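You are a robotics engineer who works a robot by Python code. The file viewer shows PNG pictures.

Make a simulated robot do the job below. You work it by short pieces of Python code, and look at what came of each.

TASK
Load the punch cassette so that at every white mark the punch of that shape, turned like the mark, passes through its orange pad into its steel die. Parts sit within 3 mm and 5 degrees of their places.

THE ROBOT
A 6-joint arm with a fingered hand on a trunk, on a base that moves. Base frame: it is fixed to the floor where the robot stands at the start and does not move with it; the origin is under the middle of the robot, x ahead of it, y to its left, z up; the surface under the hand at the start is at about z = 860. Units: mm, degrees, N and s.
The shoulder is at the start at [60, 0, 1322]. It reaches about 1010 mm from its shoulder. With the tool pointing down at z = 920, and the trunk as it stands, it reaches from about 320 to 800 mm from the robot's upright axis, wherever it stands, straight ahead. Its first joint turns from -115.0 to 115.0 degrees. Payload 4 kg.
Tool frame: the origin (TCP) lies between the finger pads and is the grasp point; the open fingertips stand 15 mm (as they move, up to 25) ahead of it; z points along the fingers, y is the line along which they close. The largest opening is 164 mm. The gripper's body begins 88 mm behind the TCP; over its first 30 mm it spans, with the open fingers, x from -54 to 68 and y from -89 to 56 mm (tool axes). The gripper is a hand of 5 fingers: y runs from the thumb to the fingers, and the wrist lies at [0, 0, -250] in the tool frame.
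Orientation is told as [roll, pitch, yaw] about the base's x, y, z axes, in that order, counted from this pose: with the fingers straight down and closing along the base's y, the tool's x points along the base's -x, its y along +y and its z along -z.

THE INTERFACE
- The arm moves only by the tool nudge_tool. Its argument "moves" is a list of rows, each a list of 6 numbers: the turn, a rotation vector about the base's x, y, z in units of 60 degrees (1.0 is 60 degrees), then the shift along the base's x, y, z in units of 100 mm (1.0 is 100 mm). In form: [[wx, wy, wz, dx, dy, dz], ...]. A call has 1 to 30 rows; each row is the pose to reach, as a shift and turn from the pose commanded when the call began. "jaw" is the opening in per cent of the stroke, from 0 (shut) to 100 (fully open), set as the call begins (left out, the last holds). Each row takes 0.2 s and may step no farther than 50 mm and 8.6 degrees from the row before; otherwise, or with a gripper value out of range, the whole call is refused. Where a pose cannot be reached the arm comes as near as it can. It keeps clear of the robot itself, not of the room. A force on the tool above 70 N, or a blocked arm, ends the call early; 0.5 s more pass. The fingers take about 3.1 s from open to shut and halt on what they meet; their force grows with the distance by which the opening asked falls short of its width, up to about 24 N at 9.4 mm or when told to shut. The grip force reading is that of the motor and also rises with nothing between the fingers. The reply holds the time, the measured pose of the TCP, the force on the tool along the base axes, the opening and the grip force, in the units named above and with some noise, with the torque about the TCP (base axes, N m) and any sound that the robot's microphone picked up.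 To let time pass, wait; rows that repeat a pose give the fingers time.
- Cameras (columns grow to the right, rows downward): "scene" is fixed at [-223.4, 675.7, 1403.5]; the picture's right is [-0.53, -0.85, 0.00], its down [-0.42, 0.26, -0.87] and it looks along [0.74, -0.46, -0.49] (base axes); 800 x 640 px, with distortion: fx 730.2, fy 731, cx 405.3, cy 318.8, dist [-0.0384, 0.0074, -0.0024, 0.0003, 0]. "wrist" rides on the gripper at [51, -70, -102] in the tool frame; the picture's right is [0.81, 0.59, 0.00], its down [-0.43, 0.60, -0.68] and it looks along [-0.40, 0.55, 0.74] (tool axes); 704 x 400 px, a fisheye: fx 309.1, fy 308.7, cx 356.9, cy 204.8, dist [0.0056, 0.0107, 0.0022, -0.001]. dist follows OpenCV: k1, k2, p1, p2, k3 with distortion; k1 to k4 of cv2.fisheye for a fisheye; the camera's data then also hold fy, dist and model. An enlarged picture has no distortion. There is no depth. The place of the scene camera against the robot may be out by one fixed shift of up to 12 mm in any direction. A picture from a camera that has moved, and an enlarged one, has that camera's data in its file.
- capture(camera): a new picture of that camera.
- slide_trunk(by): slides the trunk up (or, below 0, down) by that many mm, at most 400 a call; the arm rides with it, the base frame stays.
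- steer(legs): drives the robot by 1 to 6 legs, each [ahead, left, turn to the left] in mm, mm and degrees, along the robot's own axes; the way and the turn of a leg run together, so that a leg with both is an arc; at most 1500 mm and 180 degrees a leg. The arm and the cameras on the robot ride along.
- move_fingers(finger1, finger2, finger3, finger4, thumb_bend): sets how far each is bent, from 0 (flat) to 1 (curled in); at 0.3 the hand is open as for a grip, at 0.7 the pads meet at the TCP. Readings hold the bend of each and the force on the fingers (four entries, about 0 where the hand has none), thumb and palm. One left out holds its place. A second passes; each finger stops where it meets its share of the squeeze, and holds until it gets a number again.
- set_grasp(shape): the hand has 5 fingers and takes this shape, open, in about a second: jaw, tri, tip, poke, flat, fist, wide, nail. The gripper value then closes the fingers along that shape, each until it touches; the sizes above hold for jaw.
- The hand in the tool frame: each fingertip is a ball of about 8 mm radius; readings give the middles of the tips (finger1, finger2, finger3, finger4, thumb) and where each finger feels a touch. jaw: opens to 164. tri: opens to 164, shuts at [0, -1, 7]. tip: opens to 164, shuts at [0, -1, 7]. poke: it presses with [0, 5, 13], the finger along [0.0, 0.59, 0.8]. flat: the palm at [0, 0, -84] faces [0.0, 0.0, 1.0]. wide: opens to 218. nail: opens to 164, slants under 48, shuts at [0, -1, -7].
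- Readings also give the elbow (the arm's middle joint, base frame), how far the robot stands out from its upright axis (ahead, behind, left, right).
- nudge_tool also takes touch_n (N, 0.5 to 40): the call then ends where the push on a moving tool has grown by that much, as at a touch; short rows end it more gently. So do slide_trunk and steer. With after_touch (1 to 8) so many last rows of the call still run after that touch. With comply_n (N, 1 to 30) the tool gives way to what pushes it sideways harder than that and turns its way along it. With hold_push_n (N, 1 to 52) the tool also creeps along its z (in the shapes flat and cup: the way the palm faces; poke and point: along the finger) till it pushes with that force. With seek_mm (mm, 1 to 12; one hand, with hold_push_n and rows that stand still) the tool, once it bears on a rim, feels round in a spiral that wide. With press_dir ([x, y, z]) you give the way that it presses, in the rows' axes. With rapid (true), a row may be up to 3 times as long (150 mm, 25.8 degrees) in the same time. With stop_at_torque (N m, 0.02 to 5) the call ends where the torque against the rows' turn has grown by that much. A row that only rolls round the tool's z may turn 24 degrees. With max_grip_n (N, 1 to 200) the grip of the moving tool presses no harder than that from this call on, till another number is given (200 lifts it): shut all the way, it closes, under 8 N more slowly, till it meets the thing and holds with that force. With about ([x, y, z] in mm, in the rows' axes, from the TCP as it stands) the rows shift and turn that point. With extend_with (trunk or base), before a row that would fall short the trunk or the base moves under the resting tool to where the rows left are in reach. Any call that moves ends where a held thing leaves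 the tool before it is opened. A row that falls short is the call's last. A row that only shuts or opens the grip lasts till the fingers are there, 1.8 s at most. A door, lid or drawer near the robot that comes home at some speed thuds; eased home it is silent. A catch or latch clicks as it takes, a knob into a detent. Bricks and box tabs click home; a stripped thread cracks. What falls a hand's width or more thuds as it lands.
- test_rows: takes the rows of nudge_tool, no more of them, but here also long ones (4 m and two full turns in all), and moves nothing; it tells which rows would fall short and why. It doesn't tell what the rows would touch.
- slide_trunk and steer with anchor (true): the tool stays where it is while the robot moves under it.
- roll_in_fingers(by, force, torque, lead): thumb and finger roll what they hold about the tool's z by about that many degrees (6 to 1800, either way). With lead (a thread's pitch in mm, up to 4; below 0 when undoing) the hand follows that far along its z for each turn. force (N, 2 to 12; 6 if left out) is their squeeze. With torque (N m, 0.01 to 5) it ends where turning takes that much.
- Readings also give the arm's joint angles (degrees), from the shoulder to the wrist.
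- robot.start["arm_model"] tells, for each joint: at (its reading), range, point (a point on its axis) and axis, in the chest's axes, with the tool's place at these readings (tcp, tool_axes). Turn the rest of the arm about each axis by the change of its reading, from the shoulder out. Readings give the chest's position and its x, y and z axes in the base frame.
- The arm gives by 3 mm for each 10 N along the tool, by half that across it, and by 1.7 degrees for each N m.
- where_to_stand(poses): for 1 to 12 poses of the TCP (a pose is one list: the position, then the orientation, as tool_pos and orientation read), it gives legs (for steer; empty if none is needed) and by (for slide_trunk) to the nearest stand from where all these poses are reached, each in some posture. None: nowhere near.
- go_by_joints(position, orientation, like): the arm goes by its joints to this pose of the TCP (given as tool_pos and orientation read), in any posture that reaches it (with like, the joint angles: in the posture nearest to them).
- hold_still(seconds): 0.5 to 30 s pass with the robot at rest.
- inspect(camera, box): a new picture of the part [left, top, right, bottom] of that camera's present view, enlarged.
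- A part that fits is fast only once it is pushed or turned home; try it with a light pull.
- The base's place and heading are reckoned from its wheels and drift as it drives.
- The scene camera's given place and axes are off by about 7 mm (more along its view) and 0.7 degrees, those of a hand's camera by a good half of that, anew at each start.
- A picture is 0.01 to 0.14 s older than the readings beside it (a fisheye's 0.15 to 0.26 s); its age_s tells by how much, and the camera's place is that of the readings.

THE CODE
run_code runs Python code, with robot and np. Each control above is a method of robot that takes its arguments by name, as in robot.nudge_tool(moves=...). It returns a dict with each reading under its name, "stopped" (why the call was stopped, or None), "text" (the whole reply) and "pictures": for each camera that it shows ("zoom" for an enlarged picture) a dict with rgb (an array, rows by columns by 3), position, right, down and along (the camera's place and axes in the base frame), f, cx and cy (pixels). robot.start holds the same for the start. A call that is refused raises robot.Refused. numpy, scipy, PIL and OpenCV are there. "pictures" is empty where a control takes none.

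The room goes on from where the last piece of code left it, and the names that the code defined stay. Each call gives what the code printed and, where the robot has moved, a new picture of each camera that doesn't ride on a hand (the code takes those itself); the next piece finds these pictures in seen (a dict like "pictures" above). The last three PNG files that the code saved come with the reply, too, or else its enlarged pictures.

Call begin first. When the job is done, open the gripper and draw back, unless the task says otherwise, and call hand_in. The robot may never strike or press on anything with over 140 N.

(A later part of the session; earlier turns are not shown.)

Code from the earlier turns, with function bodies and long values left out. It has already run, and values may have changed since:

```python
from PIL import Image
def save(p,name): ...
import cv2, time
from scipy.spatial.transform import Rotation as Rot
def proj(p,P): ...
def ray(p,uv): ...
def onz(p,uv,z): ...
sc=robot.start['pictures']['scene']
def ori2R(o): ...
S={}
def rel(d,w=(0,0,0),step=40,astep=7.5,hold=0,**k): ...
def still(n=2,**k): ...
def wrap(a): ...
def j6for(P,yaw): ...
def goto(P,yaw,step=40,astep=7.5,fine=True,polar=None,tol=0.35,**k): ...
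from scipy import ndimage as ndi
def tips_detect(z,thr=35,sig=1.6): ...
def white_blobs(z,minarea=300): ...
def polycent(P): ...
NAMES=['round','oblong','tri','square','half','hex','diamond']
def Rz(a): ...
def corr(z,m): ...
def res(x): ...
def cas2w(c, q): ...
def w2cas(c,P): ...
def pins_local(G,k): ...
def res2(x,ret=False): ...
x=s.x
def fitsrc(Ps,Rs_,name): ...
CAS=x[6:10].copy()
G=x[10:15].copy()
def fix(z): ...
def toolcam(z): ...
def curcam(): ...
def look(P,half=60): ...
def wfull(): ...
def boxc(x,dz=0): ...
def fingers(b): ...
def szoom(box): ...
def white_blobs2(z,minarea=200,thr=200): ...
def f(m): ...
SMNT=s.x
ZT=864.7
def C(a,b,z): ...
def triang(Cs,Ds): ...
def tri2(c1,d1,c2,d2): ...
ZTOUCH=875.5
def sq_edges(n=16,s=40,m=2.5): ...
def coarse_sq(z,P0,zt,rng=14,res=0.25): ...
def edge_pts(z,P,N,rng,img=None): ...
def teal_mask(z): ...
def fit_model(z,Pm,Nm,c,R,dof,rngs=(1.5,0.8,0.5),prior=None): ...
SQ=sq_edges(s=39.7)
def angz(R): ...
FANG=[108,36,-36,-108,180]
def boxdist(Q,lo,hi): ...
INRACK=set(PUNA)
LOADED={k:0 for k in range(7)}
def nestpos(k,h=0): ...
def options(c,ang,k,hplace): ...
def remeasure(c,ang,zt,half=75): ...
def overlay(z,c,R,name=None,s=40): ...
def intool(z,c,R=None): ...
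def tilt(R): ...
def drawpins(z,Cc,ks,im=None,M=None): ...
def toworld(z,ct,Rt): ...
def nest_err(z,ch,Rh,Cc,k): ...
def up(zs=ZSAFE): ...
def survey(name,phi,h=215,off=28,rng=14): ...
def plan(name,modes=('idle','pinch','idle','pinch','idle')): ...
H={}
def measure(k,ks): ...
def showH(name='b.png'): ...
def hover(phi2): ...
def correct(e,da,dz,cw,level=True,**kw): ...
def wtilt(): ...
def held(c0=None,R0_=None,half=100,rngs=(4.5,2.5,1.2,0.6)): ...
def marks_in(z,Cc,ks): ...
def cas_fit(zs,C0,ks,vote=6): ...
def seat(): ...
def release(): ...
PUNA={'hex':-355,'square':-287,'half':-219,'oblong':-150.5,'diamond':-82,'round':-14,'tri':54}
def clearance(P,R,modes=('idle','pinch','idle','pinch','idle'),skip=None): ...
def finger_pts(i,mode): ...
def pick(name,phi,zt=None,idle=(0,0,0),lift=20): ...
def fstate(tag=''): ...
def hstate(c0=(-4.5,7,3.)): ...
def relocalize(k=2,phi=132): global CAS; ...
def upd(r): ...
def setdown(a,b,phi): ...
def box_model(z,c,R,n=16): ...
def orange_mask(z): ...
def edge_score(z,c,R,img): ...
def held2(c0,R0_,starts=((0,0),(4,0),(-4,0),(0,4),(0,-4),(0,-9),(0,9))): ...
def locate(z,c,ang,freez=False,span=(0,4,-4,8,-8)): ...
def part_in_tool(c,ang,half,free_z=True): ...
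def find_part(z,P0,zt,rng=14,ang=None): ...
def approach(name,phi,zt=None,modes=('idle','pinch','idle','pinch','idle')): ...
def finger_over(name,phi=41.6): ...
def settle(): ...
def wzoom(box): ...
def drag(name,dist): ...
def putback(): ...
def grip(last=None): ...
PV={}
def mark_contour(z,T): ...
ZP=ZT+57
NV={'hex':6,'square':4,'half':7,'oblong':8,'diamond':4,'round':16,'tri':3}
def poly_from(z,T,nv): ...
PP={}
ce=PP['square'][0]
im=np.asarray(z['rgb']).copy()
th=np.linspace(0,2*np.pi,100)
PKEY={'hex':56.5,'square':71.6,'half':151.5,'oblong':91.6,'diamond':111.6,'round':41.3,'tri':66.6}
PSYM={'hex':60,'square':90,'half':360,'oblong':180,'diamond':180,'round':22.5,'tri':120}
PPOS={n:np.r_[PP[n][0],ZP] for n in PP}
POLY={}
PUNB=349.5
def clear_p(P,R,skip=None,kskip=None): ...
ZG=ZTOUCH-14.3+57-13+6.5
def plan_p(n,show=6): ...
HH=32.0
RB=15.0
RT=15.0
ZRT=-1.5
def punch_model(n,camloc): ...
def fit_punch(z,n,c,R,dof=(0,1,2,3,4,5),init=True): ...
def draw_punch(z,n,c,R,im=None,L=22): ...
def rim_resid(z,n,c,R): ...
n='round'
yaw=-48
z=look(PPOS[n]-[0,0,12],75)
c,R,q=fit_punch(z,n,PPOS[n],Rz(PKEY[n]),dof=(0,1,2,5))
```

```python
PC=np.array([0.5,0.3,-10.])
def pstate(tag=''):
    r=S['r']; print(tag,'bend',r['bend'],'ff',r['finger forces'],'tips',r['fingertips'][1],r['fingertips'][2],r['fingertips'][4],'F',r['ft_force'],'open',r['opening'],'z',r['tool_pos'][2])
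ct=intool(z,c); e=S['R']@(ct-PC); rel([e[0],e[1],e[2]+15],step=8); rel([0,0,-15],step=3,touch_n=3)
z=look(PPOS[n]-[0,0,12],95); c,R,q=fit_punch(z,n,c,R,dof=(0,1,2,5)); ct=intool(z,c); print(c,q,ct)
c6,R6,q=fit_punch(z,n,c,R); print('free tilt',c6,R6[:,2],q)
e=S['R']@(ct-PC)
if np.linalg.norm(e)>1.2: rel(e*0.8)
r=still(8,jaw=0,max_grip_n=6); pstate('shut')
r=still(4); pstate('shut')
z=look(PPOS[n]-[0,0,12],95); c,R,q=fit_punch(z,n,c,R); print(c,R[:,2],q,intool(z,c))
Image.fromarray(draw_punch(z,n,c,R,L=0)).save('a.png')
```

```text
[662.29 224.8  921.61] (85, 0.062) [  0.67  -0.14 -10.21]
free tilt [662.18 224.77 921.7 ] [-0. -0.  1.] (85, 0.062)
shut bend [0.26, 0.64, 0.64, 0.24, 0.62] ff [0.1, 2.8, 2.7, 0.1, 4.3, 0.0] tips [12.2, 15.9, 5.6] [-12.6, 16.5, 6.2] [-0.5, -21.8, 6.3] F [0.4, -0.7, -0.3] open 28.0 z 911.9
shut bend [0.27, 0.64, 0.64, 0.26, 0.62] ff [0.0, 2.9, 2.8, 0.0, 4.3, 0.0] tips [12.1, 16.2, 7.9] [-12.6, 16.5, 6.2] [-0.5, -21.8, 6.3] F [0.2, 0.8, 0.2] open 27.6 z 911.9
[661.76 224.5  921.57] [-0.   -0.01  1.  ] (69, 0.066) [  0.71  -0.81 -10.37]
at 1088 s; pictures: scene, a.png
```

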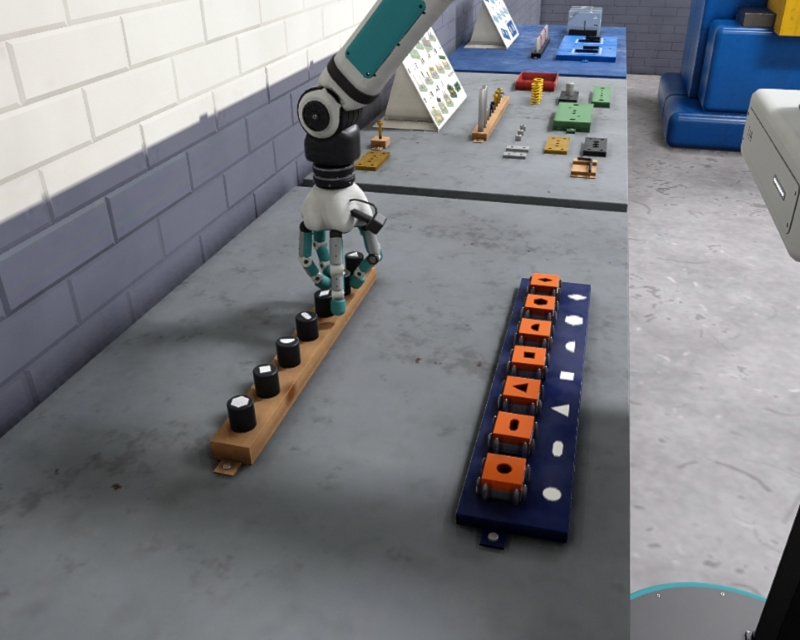

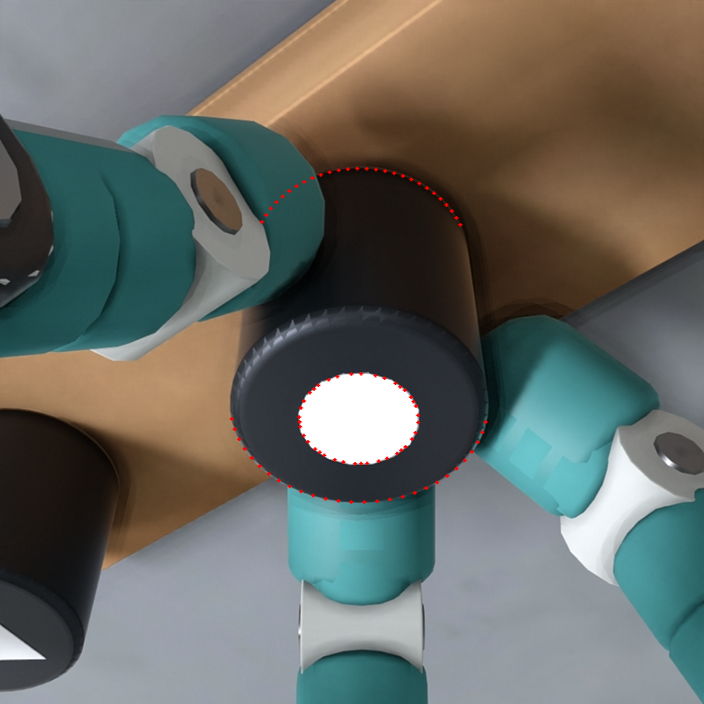

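```python
r=still(5); pstate('wait'); print(r['fingertips'])
r=rel([0,0,12],step=1.5,touch_n=5); pstate('lift1')
r=rel([0,0,25],step=2.5,touch_n=5); pstate('lift2'); print(r['fingertips'])
upd(robot.hold_still(seconds=1)); print(S['r']['mean force'])
def held_p(n,c0,R0_,half=95):
    z=look(S['p']+S['R']@np.array([0,0,8.]),half); tc=toolcam(z)
    c,R,q=fit_punch(tc,n,c0,R0_); H.update(z=z,tc=tc,ch=c,Rh=R); return c,R,q
ct,Rt=intool(z,c,R)
ct,Rt,q=held_p(n,ct,Rt); print(ct,Rt[:,2],q)
Image.fromarray(draw_punch(H['tc'],n,ct,Rt,L=22)).save('a.png')
u=proj(corr(sc,SMNT),S['p']-[0,0,15]); zz=szoom([u[0]-50,u[1]-40,u[0]+50,u[1]+40]); save(zz,'z1.png')
```

```text
wait bend [0.27, 0.64, 0.64, 0.26, 0.62] ff [0.2, 2.8, 2.8, 0.0, 4.3, 0.0] tips [12.1, 16.2, 7.9] [-12.6, 16.5, 6.2] [-0.5, -21.8, 6.3] F [-0.3, -0.4, -0.1] open 27.6 z 911.9
[[88.5, -28.7, 4.3], [12.1, 16.2, 7.9], [-12.6, 16.5, 6.2], [-91.5, -29.7, 5.3], [-0.5, -21.8, 6.3]]
lift1 bend [0.27, 0.64, 0.64, 0.28, 0.62] ff [0.0, 2.6, 2.6, 0.0, 4.2, 0.0] tips [11.8, 16.3, 6.2] [-12.0, 16.2, 7.3] [-0.5, -21.8, 6.3] F [-0.4, 0.6, -2.4] open 27.1 z 923.4
lift2 bend [0.27, 0.64, 0.64, 0.28, 0.62] ff [0.0, 2.7, 2.7, 0.1, 4.4, 0.1] tips [11.8, 16.3, 6.2] [-11.7, 16.0, 6.4] [-0.5, -21.8, 6.3] F [-0.1, 0.0, -3.3] open 27.9 z 948.0
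[[88.5, -28.7, 4.3], [11.8, 16.3, 6.2], [-11.7, 16.0, 6.4], [-89.3, -30.0, 4.8], [-0.5, -21.8, 6.3]]
[0.04, 0.05, -1.95]
[  0.86  -1.14 -10.11] [ 0.01 -0.01 -1.  ] (69, 0.058)
at 1095 s; pictures: scene, a.png, z1.png
```

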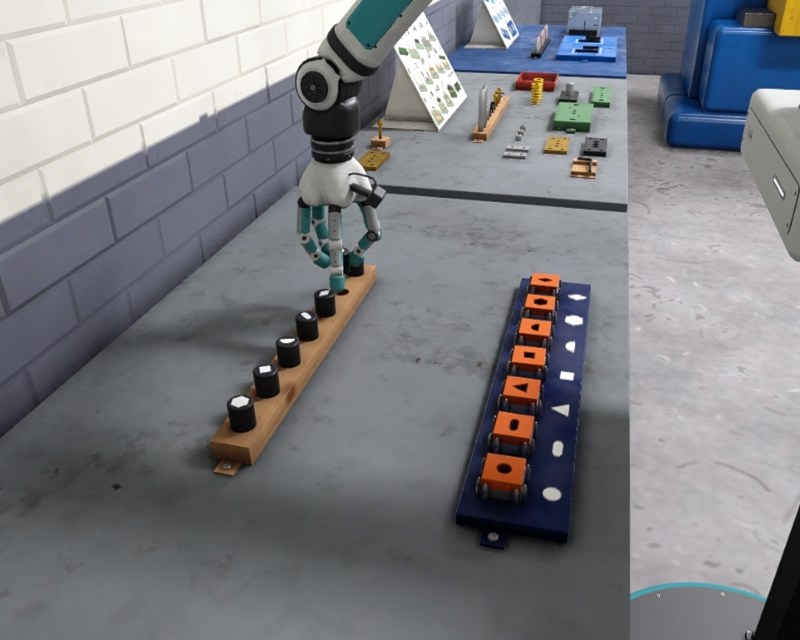

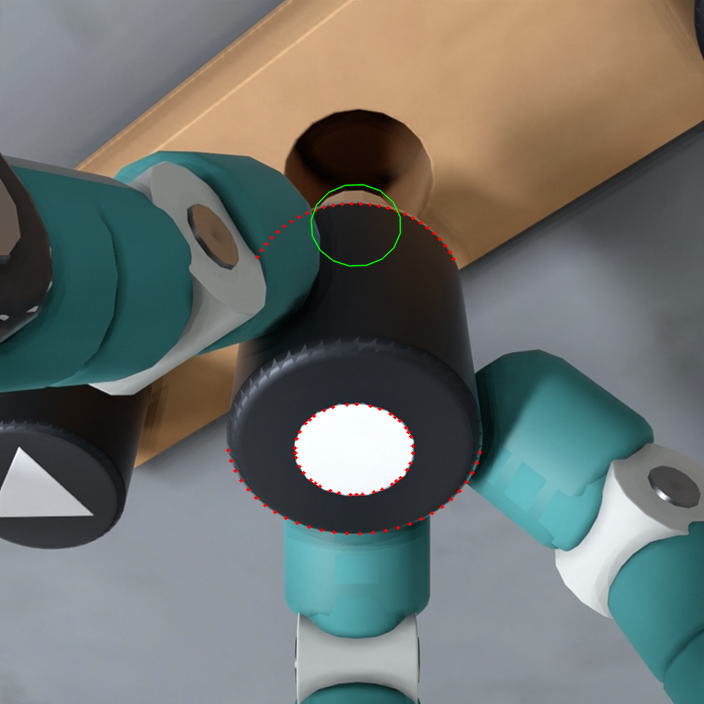

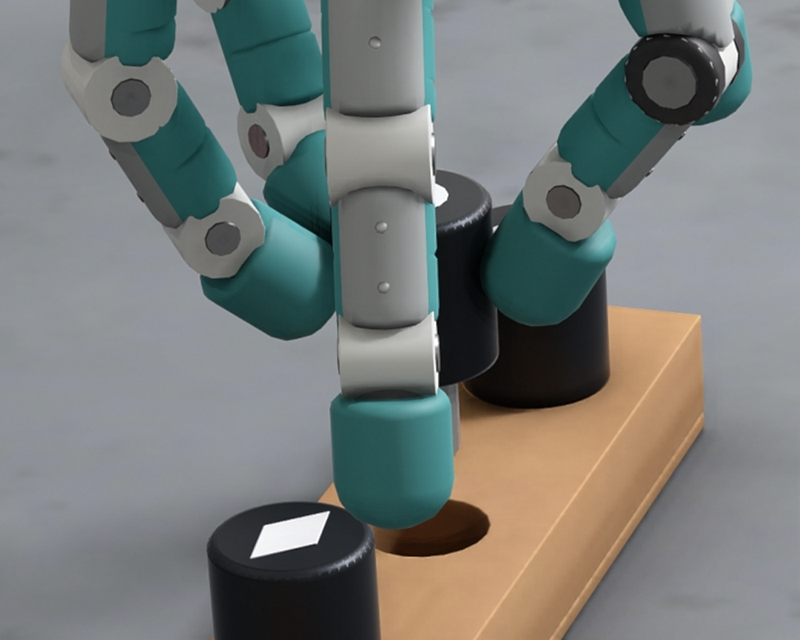

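```python
INRACK.discard('round')
def finger_pts(i,mode):
    prof={'idle':[(42,-80),(119,-11)],'half':[(42,-80),(84,-40),(106,-2)],'low':[(42,-80),(76,-40),(87,-14),(91,6)],'pinch':[(42,-80),(64,-36),(52,-10),(37,6)],'near':[(42,-80),(71,-38),(63,-12),(49,7)],'open':[(42,-80),(61,-36),(48,-10),(32,6)]}[mode]
    a=np.radians(FANG[i]); out=[]
    for (r0,z0),(r1,z1) in zip(prof[:-1],prof[1:]):
        for t in np.linspace(0,1,10): r=r0+(r1-r0)*t; out.append([r*np.sin(a),r*np.cos(a),z0+(z1-z0)*t])
    return np.array(out)
HANDP=np.vstack([finger_pts(i,'open') for i in(1,2,4)]+[finger_pts(i,m) for i in(0,3) for m in('idle','half','low')])
def clear_p(P,R,skip=None,kskip=None):
    q=w2cas(CAS,HANDP@R.T+P); q[:,2]=(HANDP@R.T+P)[:,2]-(ZTOUCH-14.3)
    L=[(PUNA[n],PUNB,57) for n in INRACK if n!=skip]+[((k-5)*G[0],G[1],72) for k,v in LOADED.items() if v>2 and k!=kskip]
    return min([40]+[np.hypot(np.maximum(np.hypot(q[:,0]-a,q[:,1]-b)-15,0),np.maximum(q[:,2]-h,0)).min()-10 for a,b,h in L])
LS=21.0; ZPS=1005
def black_mask(z):
    im=np.asarray(z['rgb']).astype(np.float32); return im.max(2)<70
def fit_pad(z,c0,a0,occl=None,wz=0.15):
    """pad top outline, skipping points hidden by the held punch"""
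    P,N=SQ; W_=P@Rz(a0).T+c0; keep=np.ones(len(P),bool)
    if occl is not None:
        cw,Rw=occl; th=np.linspace(0,2*np.pi,40); ring=np.c_[16.5*np.cos(th),16.5*np.sin(th),0*th]
        hull=cv2.convexHull(proj(z,np.vstack([ring,ring-[0,0,HH],ring*0.7-[0,0,HH+LS]])@Rw.T+cw).astype(np.float32))
        keep=np.array([cv2.pointPolygonTest(hull,tuple(map(float,u)),False)<0 for u in proj(z,W_)])
    om=ndi.binary_erosion(orange_mask(z),iterations=1)
    c,R,q=fit_model(z,P[keep],N[keep],c0,Rz(a0),[0,1,5],rngs=(2.5,1.2))
    U=np.clip(proj(z,(P-1.5*N)@R.T+c).round().astype(int),0,703); keep&=om[U[:,1],U[:,0]]
    c,R,q=fit_model(z,P[keep],N[keep],c,R,[0,1,2,5],rngs=(1.2,0.7,0.5),prior=np.array([0,0,wz,0,0,0]))
    return c,angz(R),q+(keep.reshape(4,16).sum(1).tolist(),)
def measure_p(verbose=True):
    n=H['name']; k=NAMES.index(n); ks=[j for j in range(7) if abs(j-k)<=1]
    z=look(S['p']+S['R']@np.array([0,0,22.]),95); tc=toolcam(z)
    ct,Rt,q=fit_punch(tc,n,H['ch'],H['Rh']); H.update(z=z,tc=tc,ch=ct,Rh=Rt)
    cw,Rw=toworld(z,ct,Rt)
    cp,ap,qp=fit_pad(z,H['pad'][0],H['pad'][1],(cw,Rw))
    tip=cw-(HH+LS)*Rw[:,2]; e=cp-tip
    da=(ap+90-angz(Rw)+PSYM[n]/2)%PSYM[n]-PSYM[n]/2 if n!='round' else 0.
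    tl=np.degrees(Rw[:2,2])
    if verbose: print(' held',ct,q,'tilt',tl,'| pad',cp-H['pad'][0],round(ap-CAS[3],2),qp,'| err',e,'da',round(da,2))
    H.update(cw=cw,Rw=Rw,tip=tip,e=e,da=da,cp=cp,ap=ap)
    return e,da,tl
def show_p(name='a.png'):
    z=H['z']; im=overlay(z,H['cp'],Rz(H['ap'])); n=H['name']
    U=proj(z,np.c_[POLY[n]*1.0,np.zeros(len(POLY[n]))]@Rz(H['ap']+90).T+H['cp']); cv2.polylines(im,[np.round(U*16).astype(np.int32)],True,(0,0,255),1,cv2.LINE_AA,4)
    im=draw_punch(z,n,H['cw'],H['Rw'],im,L=LS)
    Image.fromarray(np.hstack([np.asarray(z['rgb']).astype(np.uint8),im])).save(name)
def side(name='z1.png',dz=-35,half=40):
    u=proj(corr(sc,SMNT),cas2w(CAS0,w2cas(CAS,S['p']+[0,0,dz]))); zz=szoom([u[0]-half*1.25,u[1]-half,u[0]+half*1.25,u[1]+half]); save(zz,name); return zz
CAS0=x[6:10].copy()
def hover_p(yaw,gap=9):
    n=H['name']; k=NAMES.index(n)
    if S['p'][2]<ZPS-3: rel([0,0,ZPS-S['p'][2]],step=12)
    P=np.r_[nestpos(k)[:2],ZPS]; r=goto(P,yaw,step=22,astep=6,fine=False); assert not r['stopped']
    pstate('over')
    P[2]=CAS[2]+24+gap+LS+HH+H['ch'][2]; print('clear',clear_p(np.r_[P[:2],ZG+14.5],ori2R([0,0,yaw]),kskip=k))
    goto(P,yaw,step=10); H['pad']=(nestpos(k,24),CAS[3])
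    measure_p(); show_p()
H['name']='round'
hover_p(-70); zz=side()
```

```text
over bend [0.27, 0.64, 0.64, 0.28, 0.62] ff [0.0, 2.8, 2.4, 0.0, 4.2, 0.1] tips [12.3, 17.3, 5.5] [-11.7, 16.0, 6.4] [-0.5, -21.8, 6.3] F [-0.1, 0.1, -1.5] open 28.3 z 1004.4
clear 40
 held [ 0.6  -1.28 -9.99] (70, 0.058) tilt [-0.28 -1.41] | pad [-2.13 -0.35  0.86] 0.37 (32, 0.008, [0, 7, 16, 9]) | err [ 0.29 -0.86 -7.89] da 0.0
at 1106 s; pictures: scene, a.png, z1.png
```

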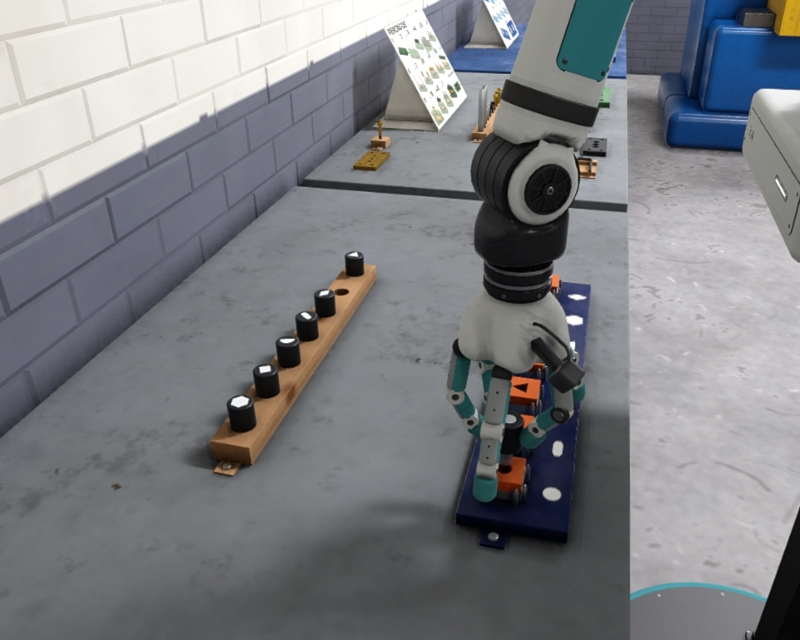

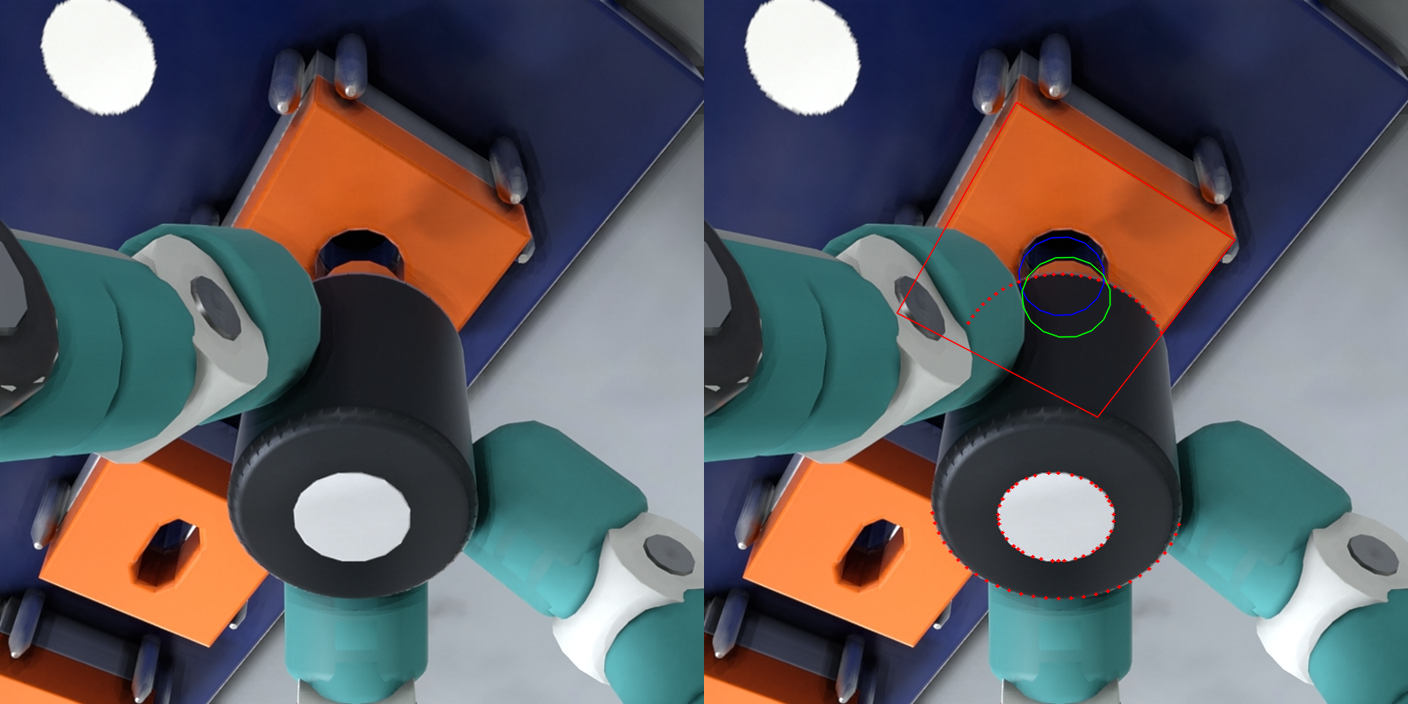

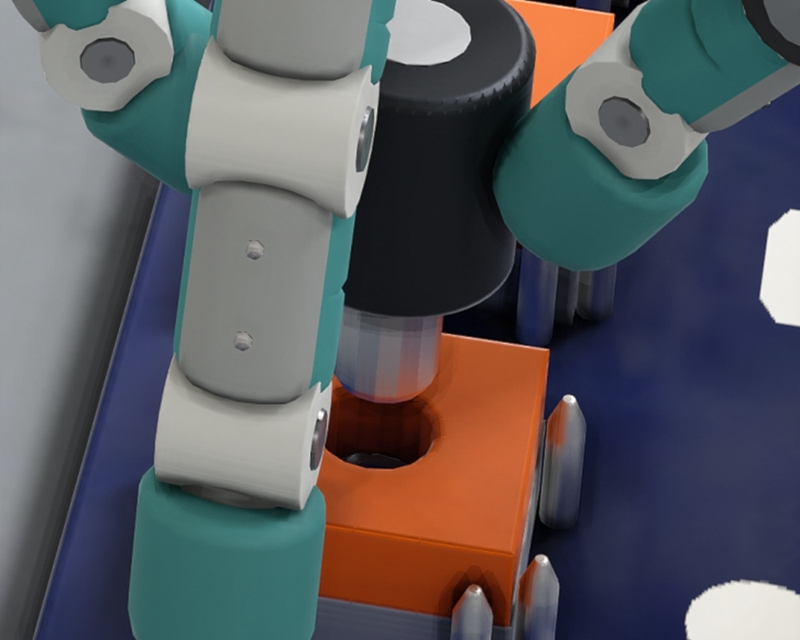

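```python
def correct_p(dz,gain=1.0,**kw):
    e,da=H['e'],H['da']; nrm=H['Rw'][:,2]; ax=np.cross(nrm,[0,0,1.])
    Rr=Rz(da*gain)@Rot.from_rotvec(ax*gain*(1 if np.degrees(np.linalg.norm(ax))>0.5 else 0)).as_matrix()
    off=H['tip']-S['p']; d=np.r_[e[:2]*gain,dz]+(off-Rr@off)
    return rel(d,Rot.from_matrix(Rr).as_rotvec(degrees=True),astep=2,**kw)
def align_p(gap=2.5):
    correct_p(H['e'][2]+gap+0.5,step=3)
    for it in range(5):
        e,da,tl=measure_p()
        if np.linalg.norm(e[:2])<0.5 and abs(da)<0.7 and np.linalg.norm(tl)<0.9: break
        correct_p((e[2]+gap)*0.5,0.8)
align_p(); show_p(); side()
r=rel([0,0,H['e'][2]-6],step=0.8,touch_n=2.0,hold=2); pstate()
measure_p(); show_p('b.png')
```

```text
held [  0.75  -0.94 -10.11] (69, 0.052) tilt [0.2  0.18] | pad [-3.9   0.2   5.56] 0.43 (31, 0.003, [0, 7, 16, 8]) | err [-1.99  0.18  1.22] da 0.0
 held [  0.73  -0.9  -10.04] (70, 0.055) tilt [0.26 0.22] | pad [-4.18  0.19  6.03] 0.3 (31, 0.004, [0, 7, 16, 8]) | err [-0.93  0.18  0.07] da 0.0
 held [  1.14  -0.69 -10.04] (70, 0.052) tilt [0.44 0.4 ] | pad [-1.6  -0.06  0.29] 0.4 (31, 0.008, [0, 7, 16, 8]) | err [ 2.11 -0.5  -6.15] da 0.0
 held [ 1.09 -0.63 -9.97] (70, 0.052) tilt [0.48 0.81] | pad [-4.15  0.3   5.7 ] 0.41 (31, 0.003, [0, 7, 16, 9]) | err [-1.46  0.73  0.46] da 0.0
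 held [ 1.08 -0.61 -9.94] (70, 0.053) tilt [-0.05  0.02] | pad [-1.82 -0.47  1.8 ] 0.32 (31, 0.004, [0, 7, 16, 8]) | err [ 2.1  -0.28 -5.33] da 0.0
 bend [0.27, 0.64, 0.64, 0.28, 0.62] ff [0.1, 2.9, 2.2, 0.0, 4.5, 0.0] tips [11.9, 16.9, 5.3] [-11.7, 15.6, 6.6] [-0.5, -21.8, 6.3] F [-0.5, -0.1, -2.2] open 28.7 z 943.0
 held [  1.14  -1.14 -10.53] (70, 0.054) tilt [0.39 0.04] | pad [-2.63 -0.81  1.93] 1.11 (29, 0.064, [0, 7, 16, 6]) | err [0.19 0.22 5.91] da 0.0
at 1116 s; pictures: scene, a.png, z1.png, b.png
```

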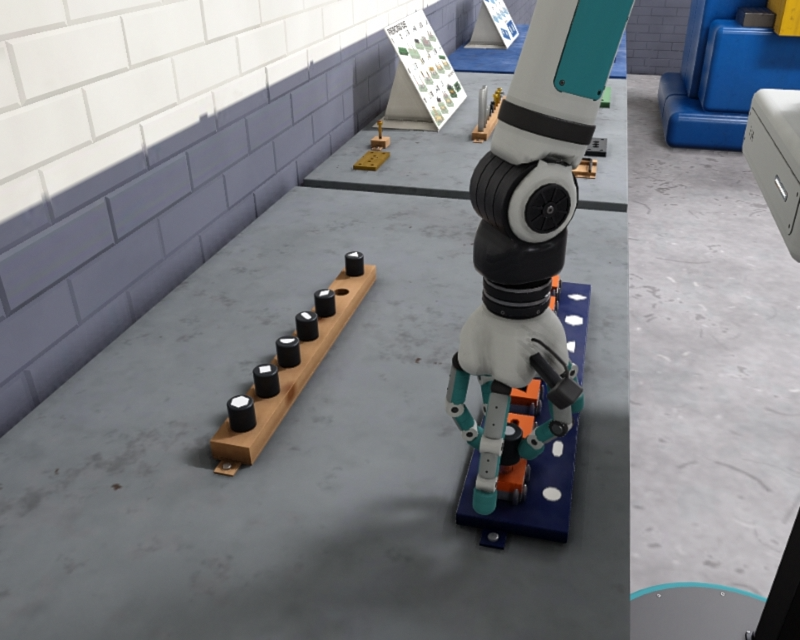

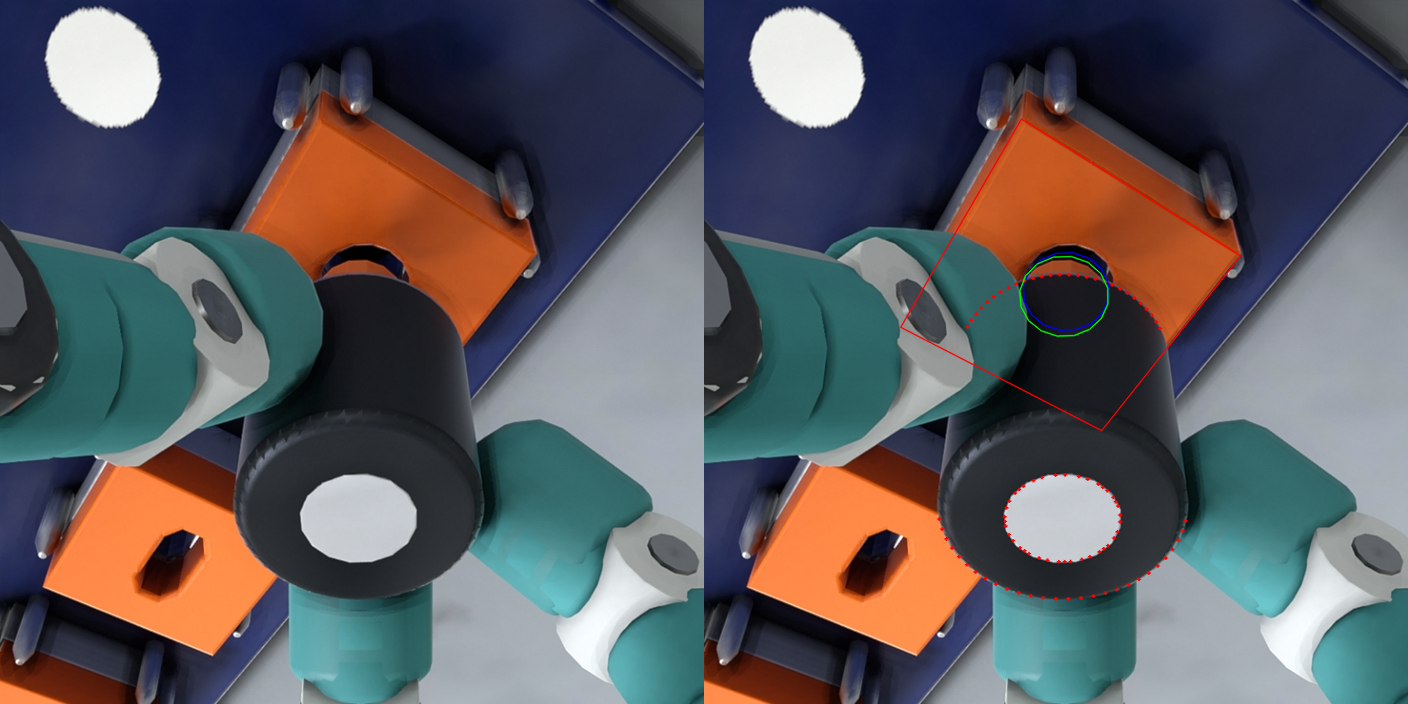

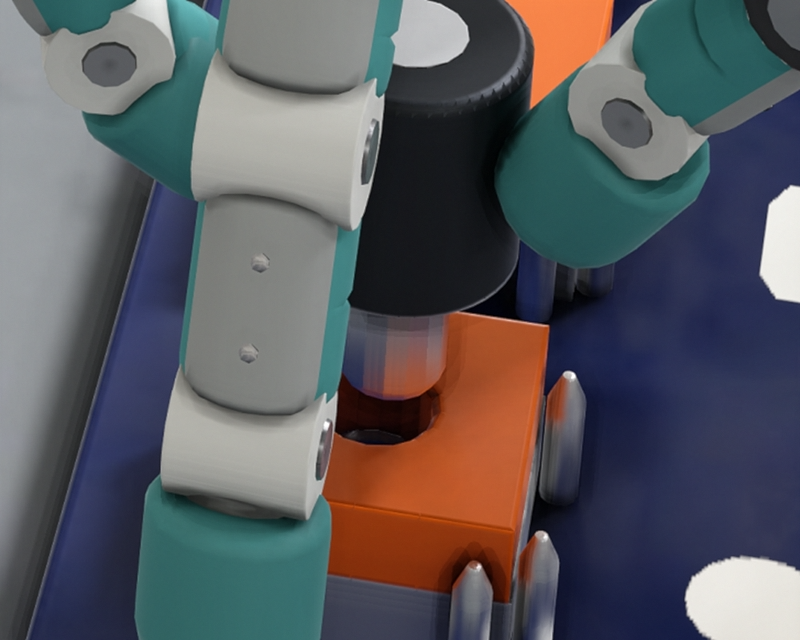

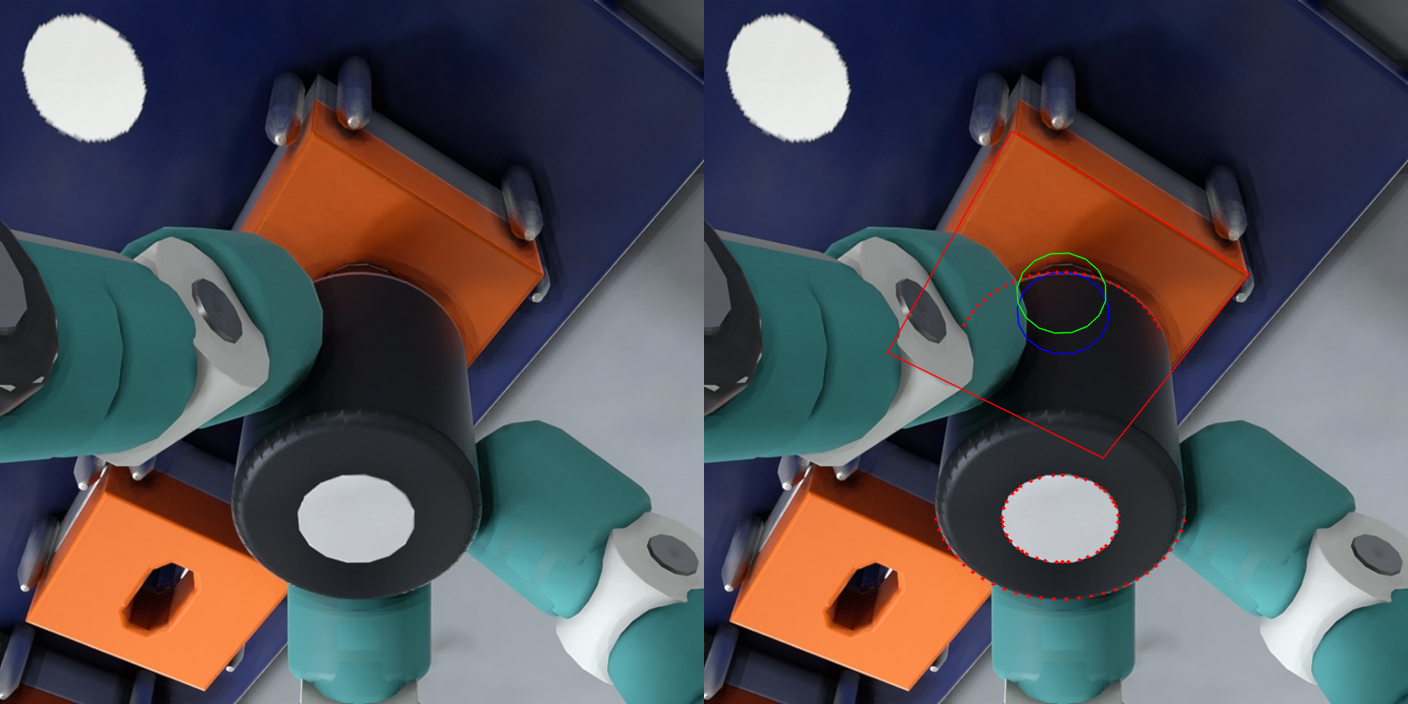

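```python
def fit_pad(z,c0,a0,occl=None):
    P,N=SQ; W_=P@Rz(a0).T+c0; keep=np.ones(len(P),bool)
    if occl is not None:
        cw,Rw=occl; th=np.linspace(0,2*np.pi,40); ring=np.c_[16.5*np.cos(th),16.5*np.sin(th),0*th]
        hull=cv2.convexHull(proj(z,np.vstack([ring,ring-[0,0,HH],ring*0.7-[0,0,HH+LS]])@Rw.T+cw).astype(np.float32))
        keep=np.array([cv2.pointPolygonTest(hull,tuple(map(float,u)),False)<0 for u in proj(z,W_)])
    om=ndi.binary_erosion(orange_mask(z),iterations=1)
    U=np.clip(proj(z,(P-1.8*N)@Rz(a0).T+c0).round().astype(int),0,703); keep&=om[U[:,1],U[:,0]]
    c,R,q=fit_model(z,P[keep],N[keep],c0,Rz(a0),[0,1,5],rngs=(1.1,0.7,0.5),prior=np.array([0.1,0.1,0,0,0,0.1]))
    return c,angz(R),q+(keep.reshape(4,16).sum(1).tolist(),)
def measure_p(verbose=True):
    n=H['name']; k=NAMES.index(n); ks=[j for j in range(7) if abs(j-k)<=2]
    z=look(S['p']+S['R']@np.array([0,0,22.]),95); tc=toolcam(z)
    ct,Rt,q=fit_punch(tc,n,H['ch'],H['Rh']); H.update(z=z,tc=tc,ch=ct,Rh=Rt)
    cw,Rw=toworld(z,ct,Rt)
    zw=fix(wzoom([197,0,517,320])); Cc,info,M=cas_fit([zw,z],CAS,ks,vote=4); H.update(zw=zw,Cc=Cc,ks=ks,info=info)
    c0=cas2w(Cc,[(k-5)*G[0],G[1],24.1])
    cp,ap,qp=fit_pad(z,c0,Cc[3],(cw,Rw))
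    tip=cw-(HH+LS)*Rw[:,2]; e=cp-tip
    da=(ap+90-angz(Rw)+PSYM[n]/2)%PSYM[n]-PSYM[n]/2 if n!='round' else 0.
    tl=np.degrees(Rw[:2,2])
    if verbose: print(' held',ct,q,'tilt',tl,'| cas',Cc-CAS,info,'| pad',(cp-c0)[:2],round(ap-Cc[3],2),qp,'| err',e,'da',round(da,2))
    H.update(cw=cw,Rw=Rw,tip=tip,e=e,da=da,cp=cp,ap=ap)
    return e,da,tl
def show_p(name='a.png'):
    z=H['z']; im=overlay(z,H['cp'],Rz(H['ap'])); n=H['name']
    U=proj(z,np.c_[POLY[n]*1.0,np.zeros(len(POLY[n]))]@Rz(H['ap']+90).T+H['cp']); cv2.polylines(im,[np.round(U*16).astype(np.int32)],True,(0,0,255),1,cv2.LINE_AA,4)
    im=draw_punch(z,n,H['cw'],H['Rw'],im,L=LS)
    Image.fromarray(np.hstack([drawpins(H['zw'],H['Cc'],H['ks']),im])).save(name)
measure_p(); show_p(); side()
```

```text
held [  1.14  -1.16 -10.55] (70, 0.054) tilt [ 0.39 -0.03] | cas [-1.7  -1.07  1.03 -0.03] (20, 2, 0.154) | pad [-0.7   0.12] 1.16 (29, 0.075, [0, 7, 16, 6]) | err [0.59 0.11 5.09] da 0.0
at 1116 s; pictures: a.png, z1.png
```

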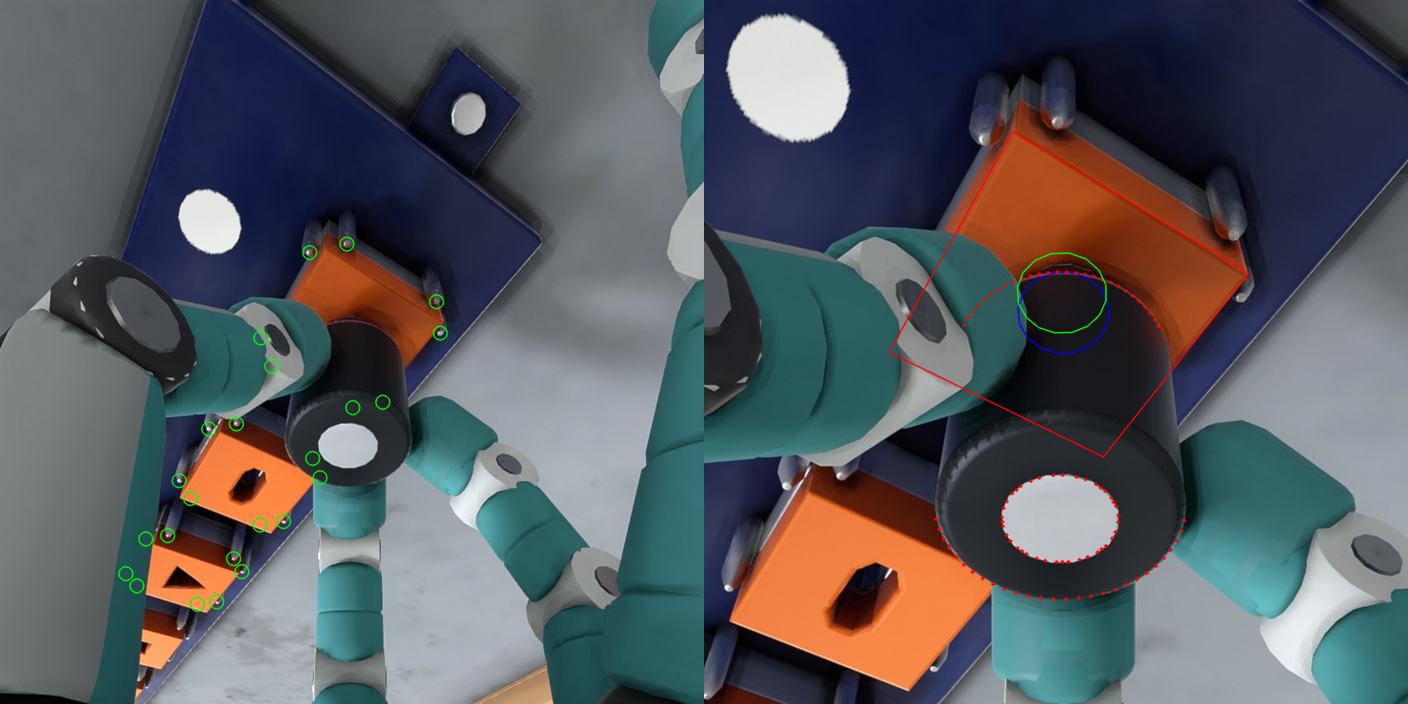

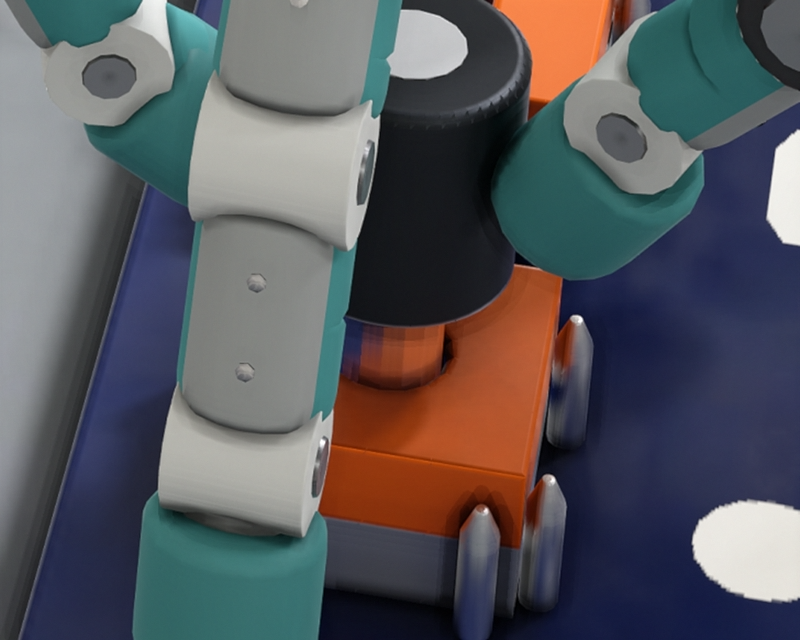

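```python
correct_p(-1,0.7)
r=rel([0,0,-19],step=0.8,touch_n=3.0,hold=2); pstate()
measure_p(); show_p(); side(dz=-25)
```

```text
STOPPED: stopped in row 22: the force on the tool changed by as much as was asked; the commanded pose now lies on the row's line, as far along as the tool got
 bend [0.27, 0.64, 0.64, 0.28, 0.62] ff [0.0, 2.8, 2.7, 0.1, 4.5, 0.1] tips [11.9, 16.9, 5.3] [-11.7, 15.6, 6.6] [-0.5, -21.8, 6.3] F [0.4, 0.1, -3.0] open 28.7 z 925.1
 held [  1.07  -0.74 -10.55] (70, 0.006) tilt [-0.6   0.06] | cas [-2.76 -0.49  0.13 -0.13] (18, 1, 0.133) | pad [-0.94  0.16] 0.2 (24, 0.007, [1, 7, 14, 3]) | err [-0.91  0.25 21.54] da 0.0
at 1122 s; pictures: scene, a.png, z1.png
```

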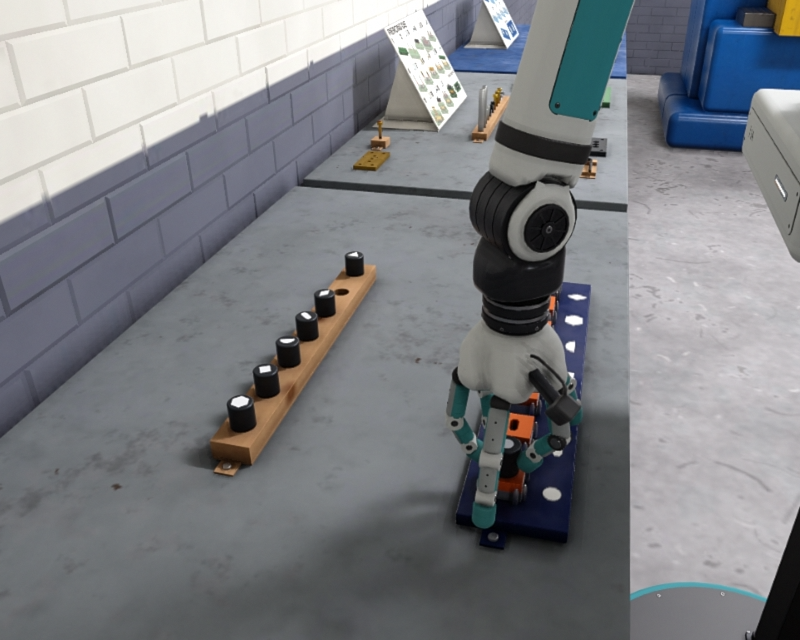

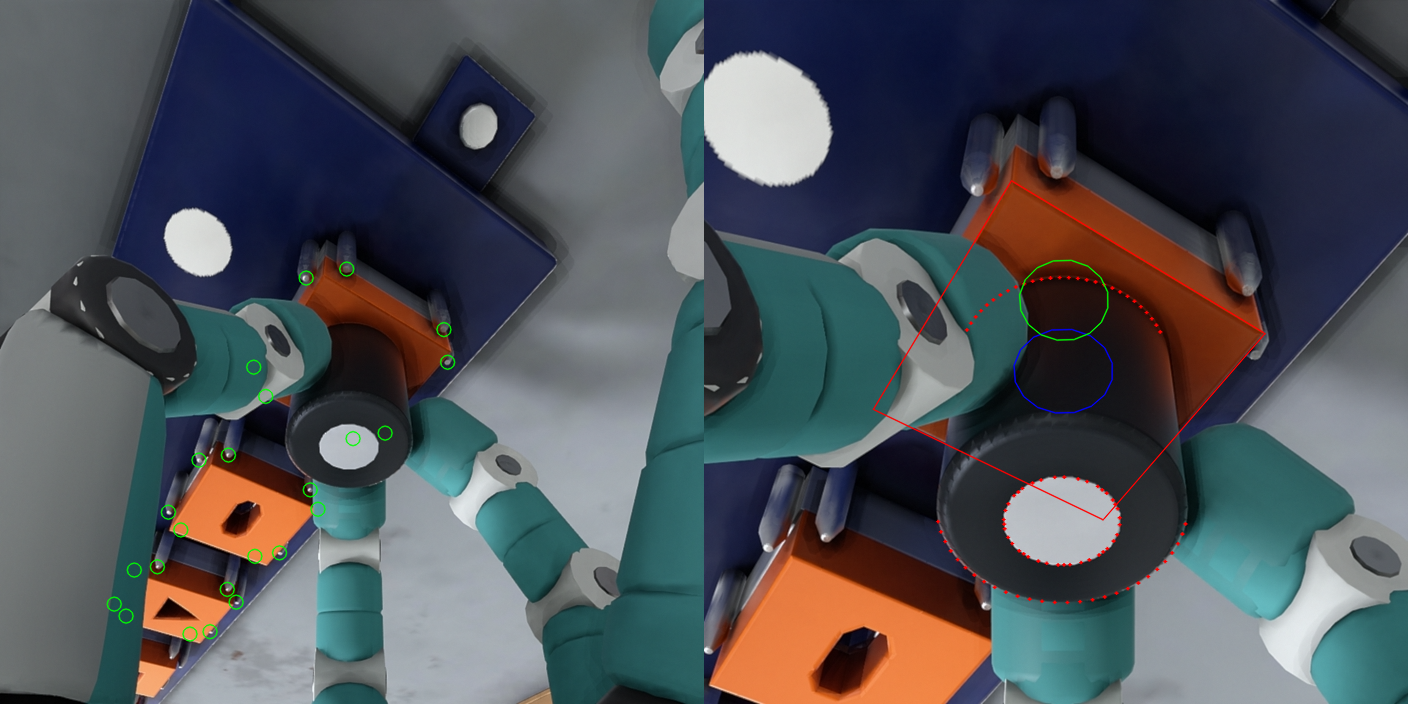

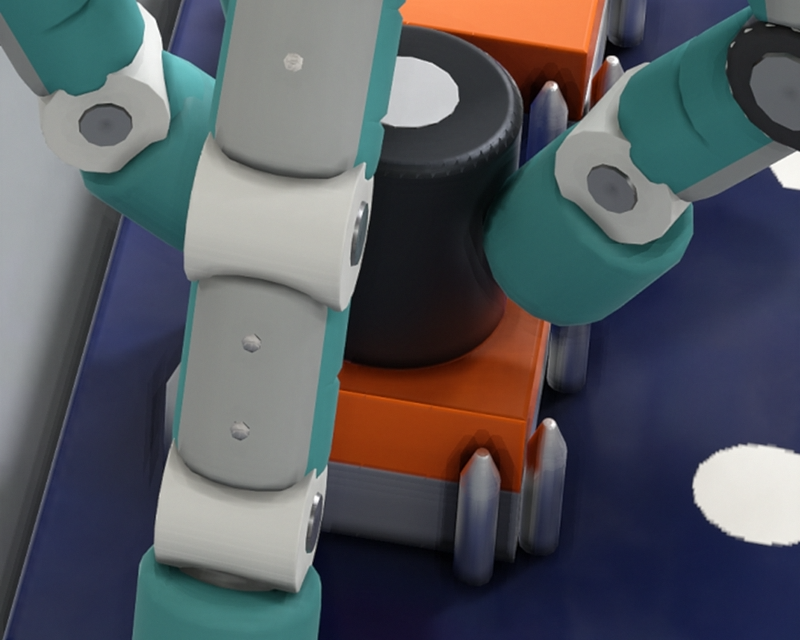

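```python
def release_p():
    n=H['name']; k=NAMES.index(n)
    r=still(7,jaw=26); pstate('open')
    measure_p(); show_p('b.png')
    rel([0,0,35],step=5,touch_n=4); LOADED[k]=3
    rel([0,0,ZPS-S['p'][2]],step=20)
release_p()
def best_pair(n):
    k=NAMES.index(n); best=(-99,)
    for y in np.arange(-180,180,3.):
        P=np.r_[PPOS[n][:2],ZG]; c1=clear_p(P,ori2R([0,0,y]),skip=n); j1=j6for(P,y)
        if abs(j1)>155 or c1<best[0]: continue
        for m in range(int(round(360/PSYM[n]))):
            y2=wrap(y+CAS[3]+90-PKEY[n]+m*PSYM[n]); P2=np.r_[nestpos(k)[:2],ZG+14.5]; j2=j6for(P2,y2)
            if abs(j2)>155: continue
            c2=clear_p(P2,ori2R([0,0,y2]),kskip=k); s_=min(c1,c2,15)-abs(j2-j1)*0.005
            if s_>best[0]: best=(s_,y,y2,c1,c2,j1,j2)
    return best
for n in INRACK: print(n,np.round(best_pair(n),1))
```

```text
open bend [0.0, 0.6, 0.6, 0.0, 0.6] ff [0.0, 0.0, 0.0, 0.1, 0.1, 0.1] tips [16.8, 23.5, 7.4] [-17.4, 24.2, 6.6] [-0.2, -29.0, 7.6] F [-0.5, -0.5, -0.2] open 41.5 z 925.1
 held [  0.93  -0.24 -10.2 ] (79, 0.01) tilt [-0.39  0.05] | cas [-2.75 -0.52  0.05 -0.13] (21, 1, 0.11) | pad [-0.96  0.19] 0.1 (29, 0.011, [3, 7, 14, 8]) | err [-0.89  0.29 21.62] da 0.0
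square [  6.2 -48.  -78.1   6.3  40.   14.1  33.7]
diamond [  14.8 -102.  -172.1   16.6   40.    49.7   92.3]
half [   6.7  -48.  -158.     7.2   40.     8.   100.7]
tri [  14.7 -159.   175.9   40.    40.    94.6  152.2]
hex [ 14.9 -63.  -78.   16.3  40.   34.6   8.6]
oblong [  5.  -81.   48.9   5.5  14.4  35.  -69.7]
at 1128 s; pictures: scene, b.png
```

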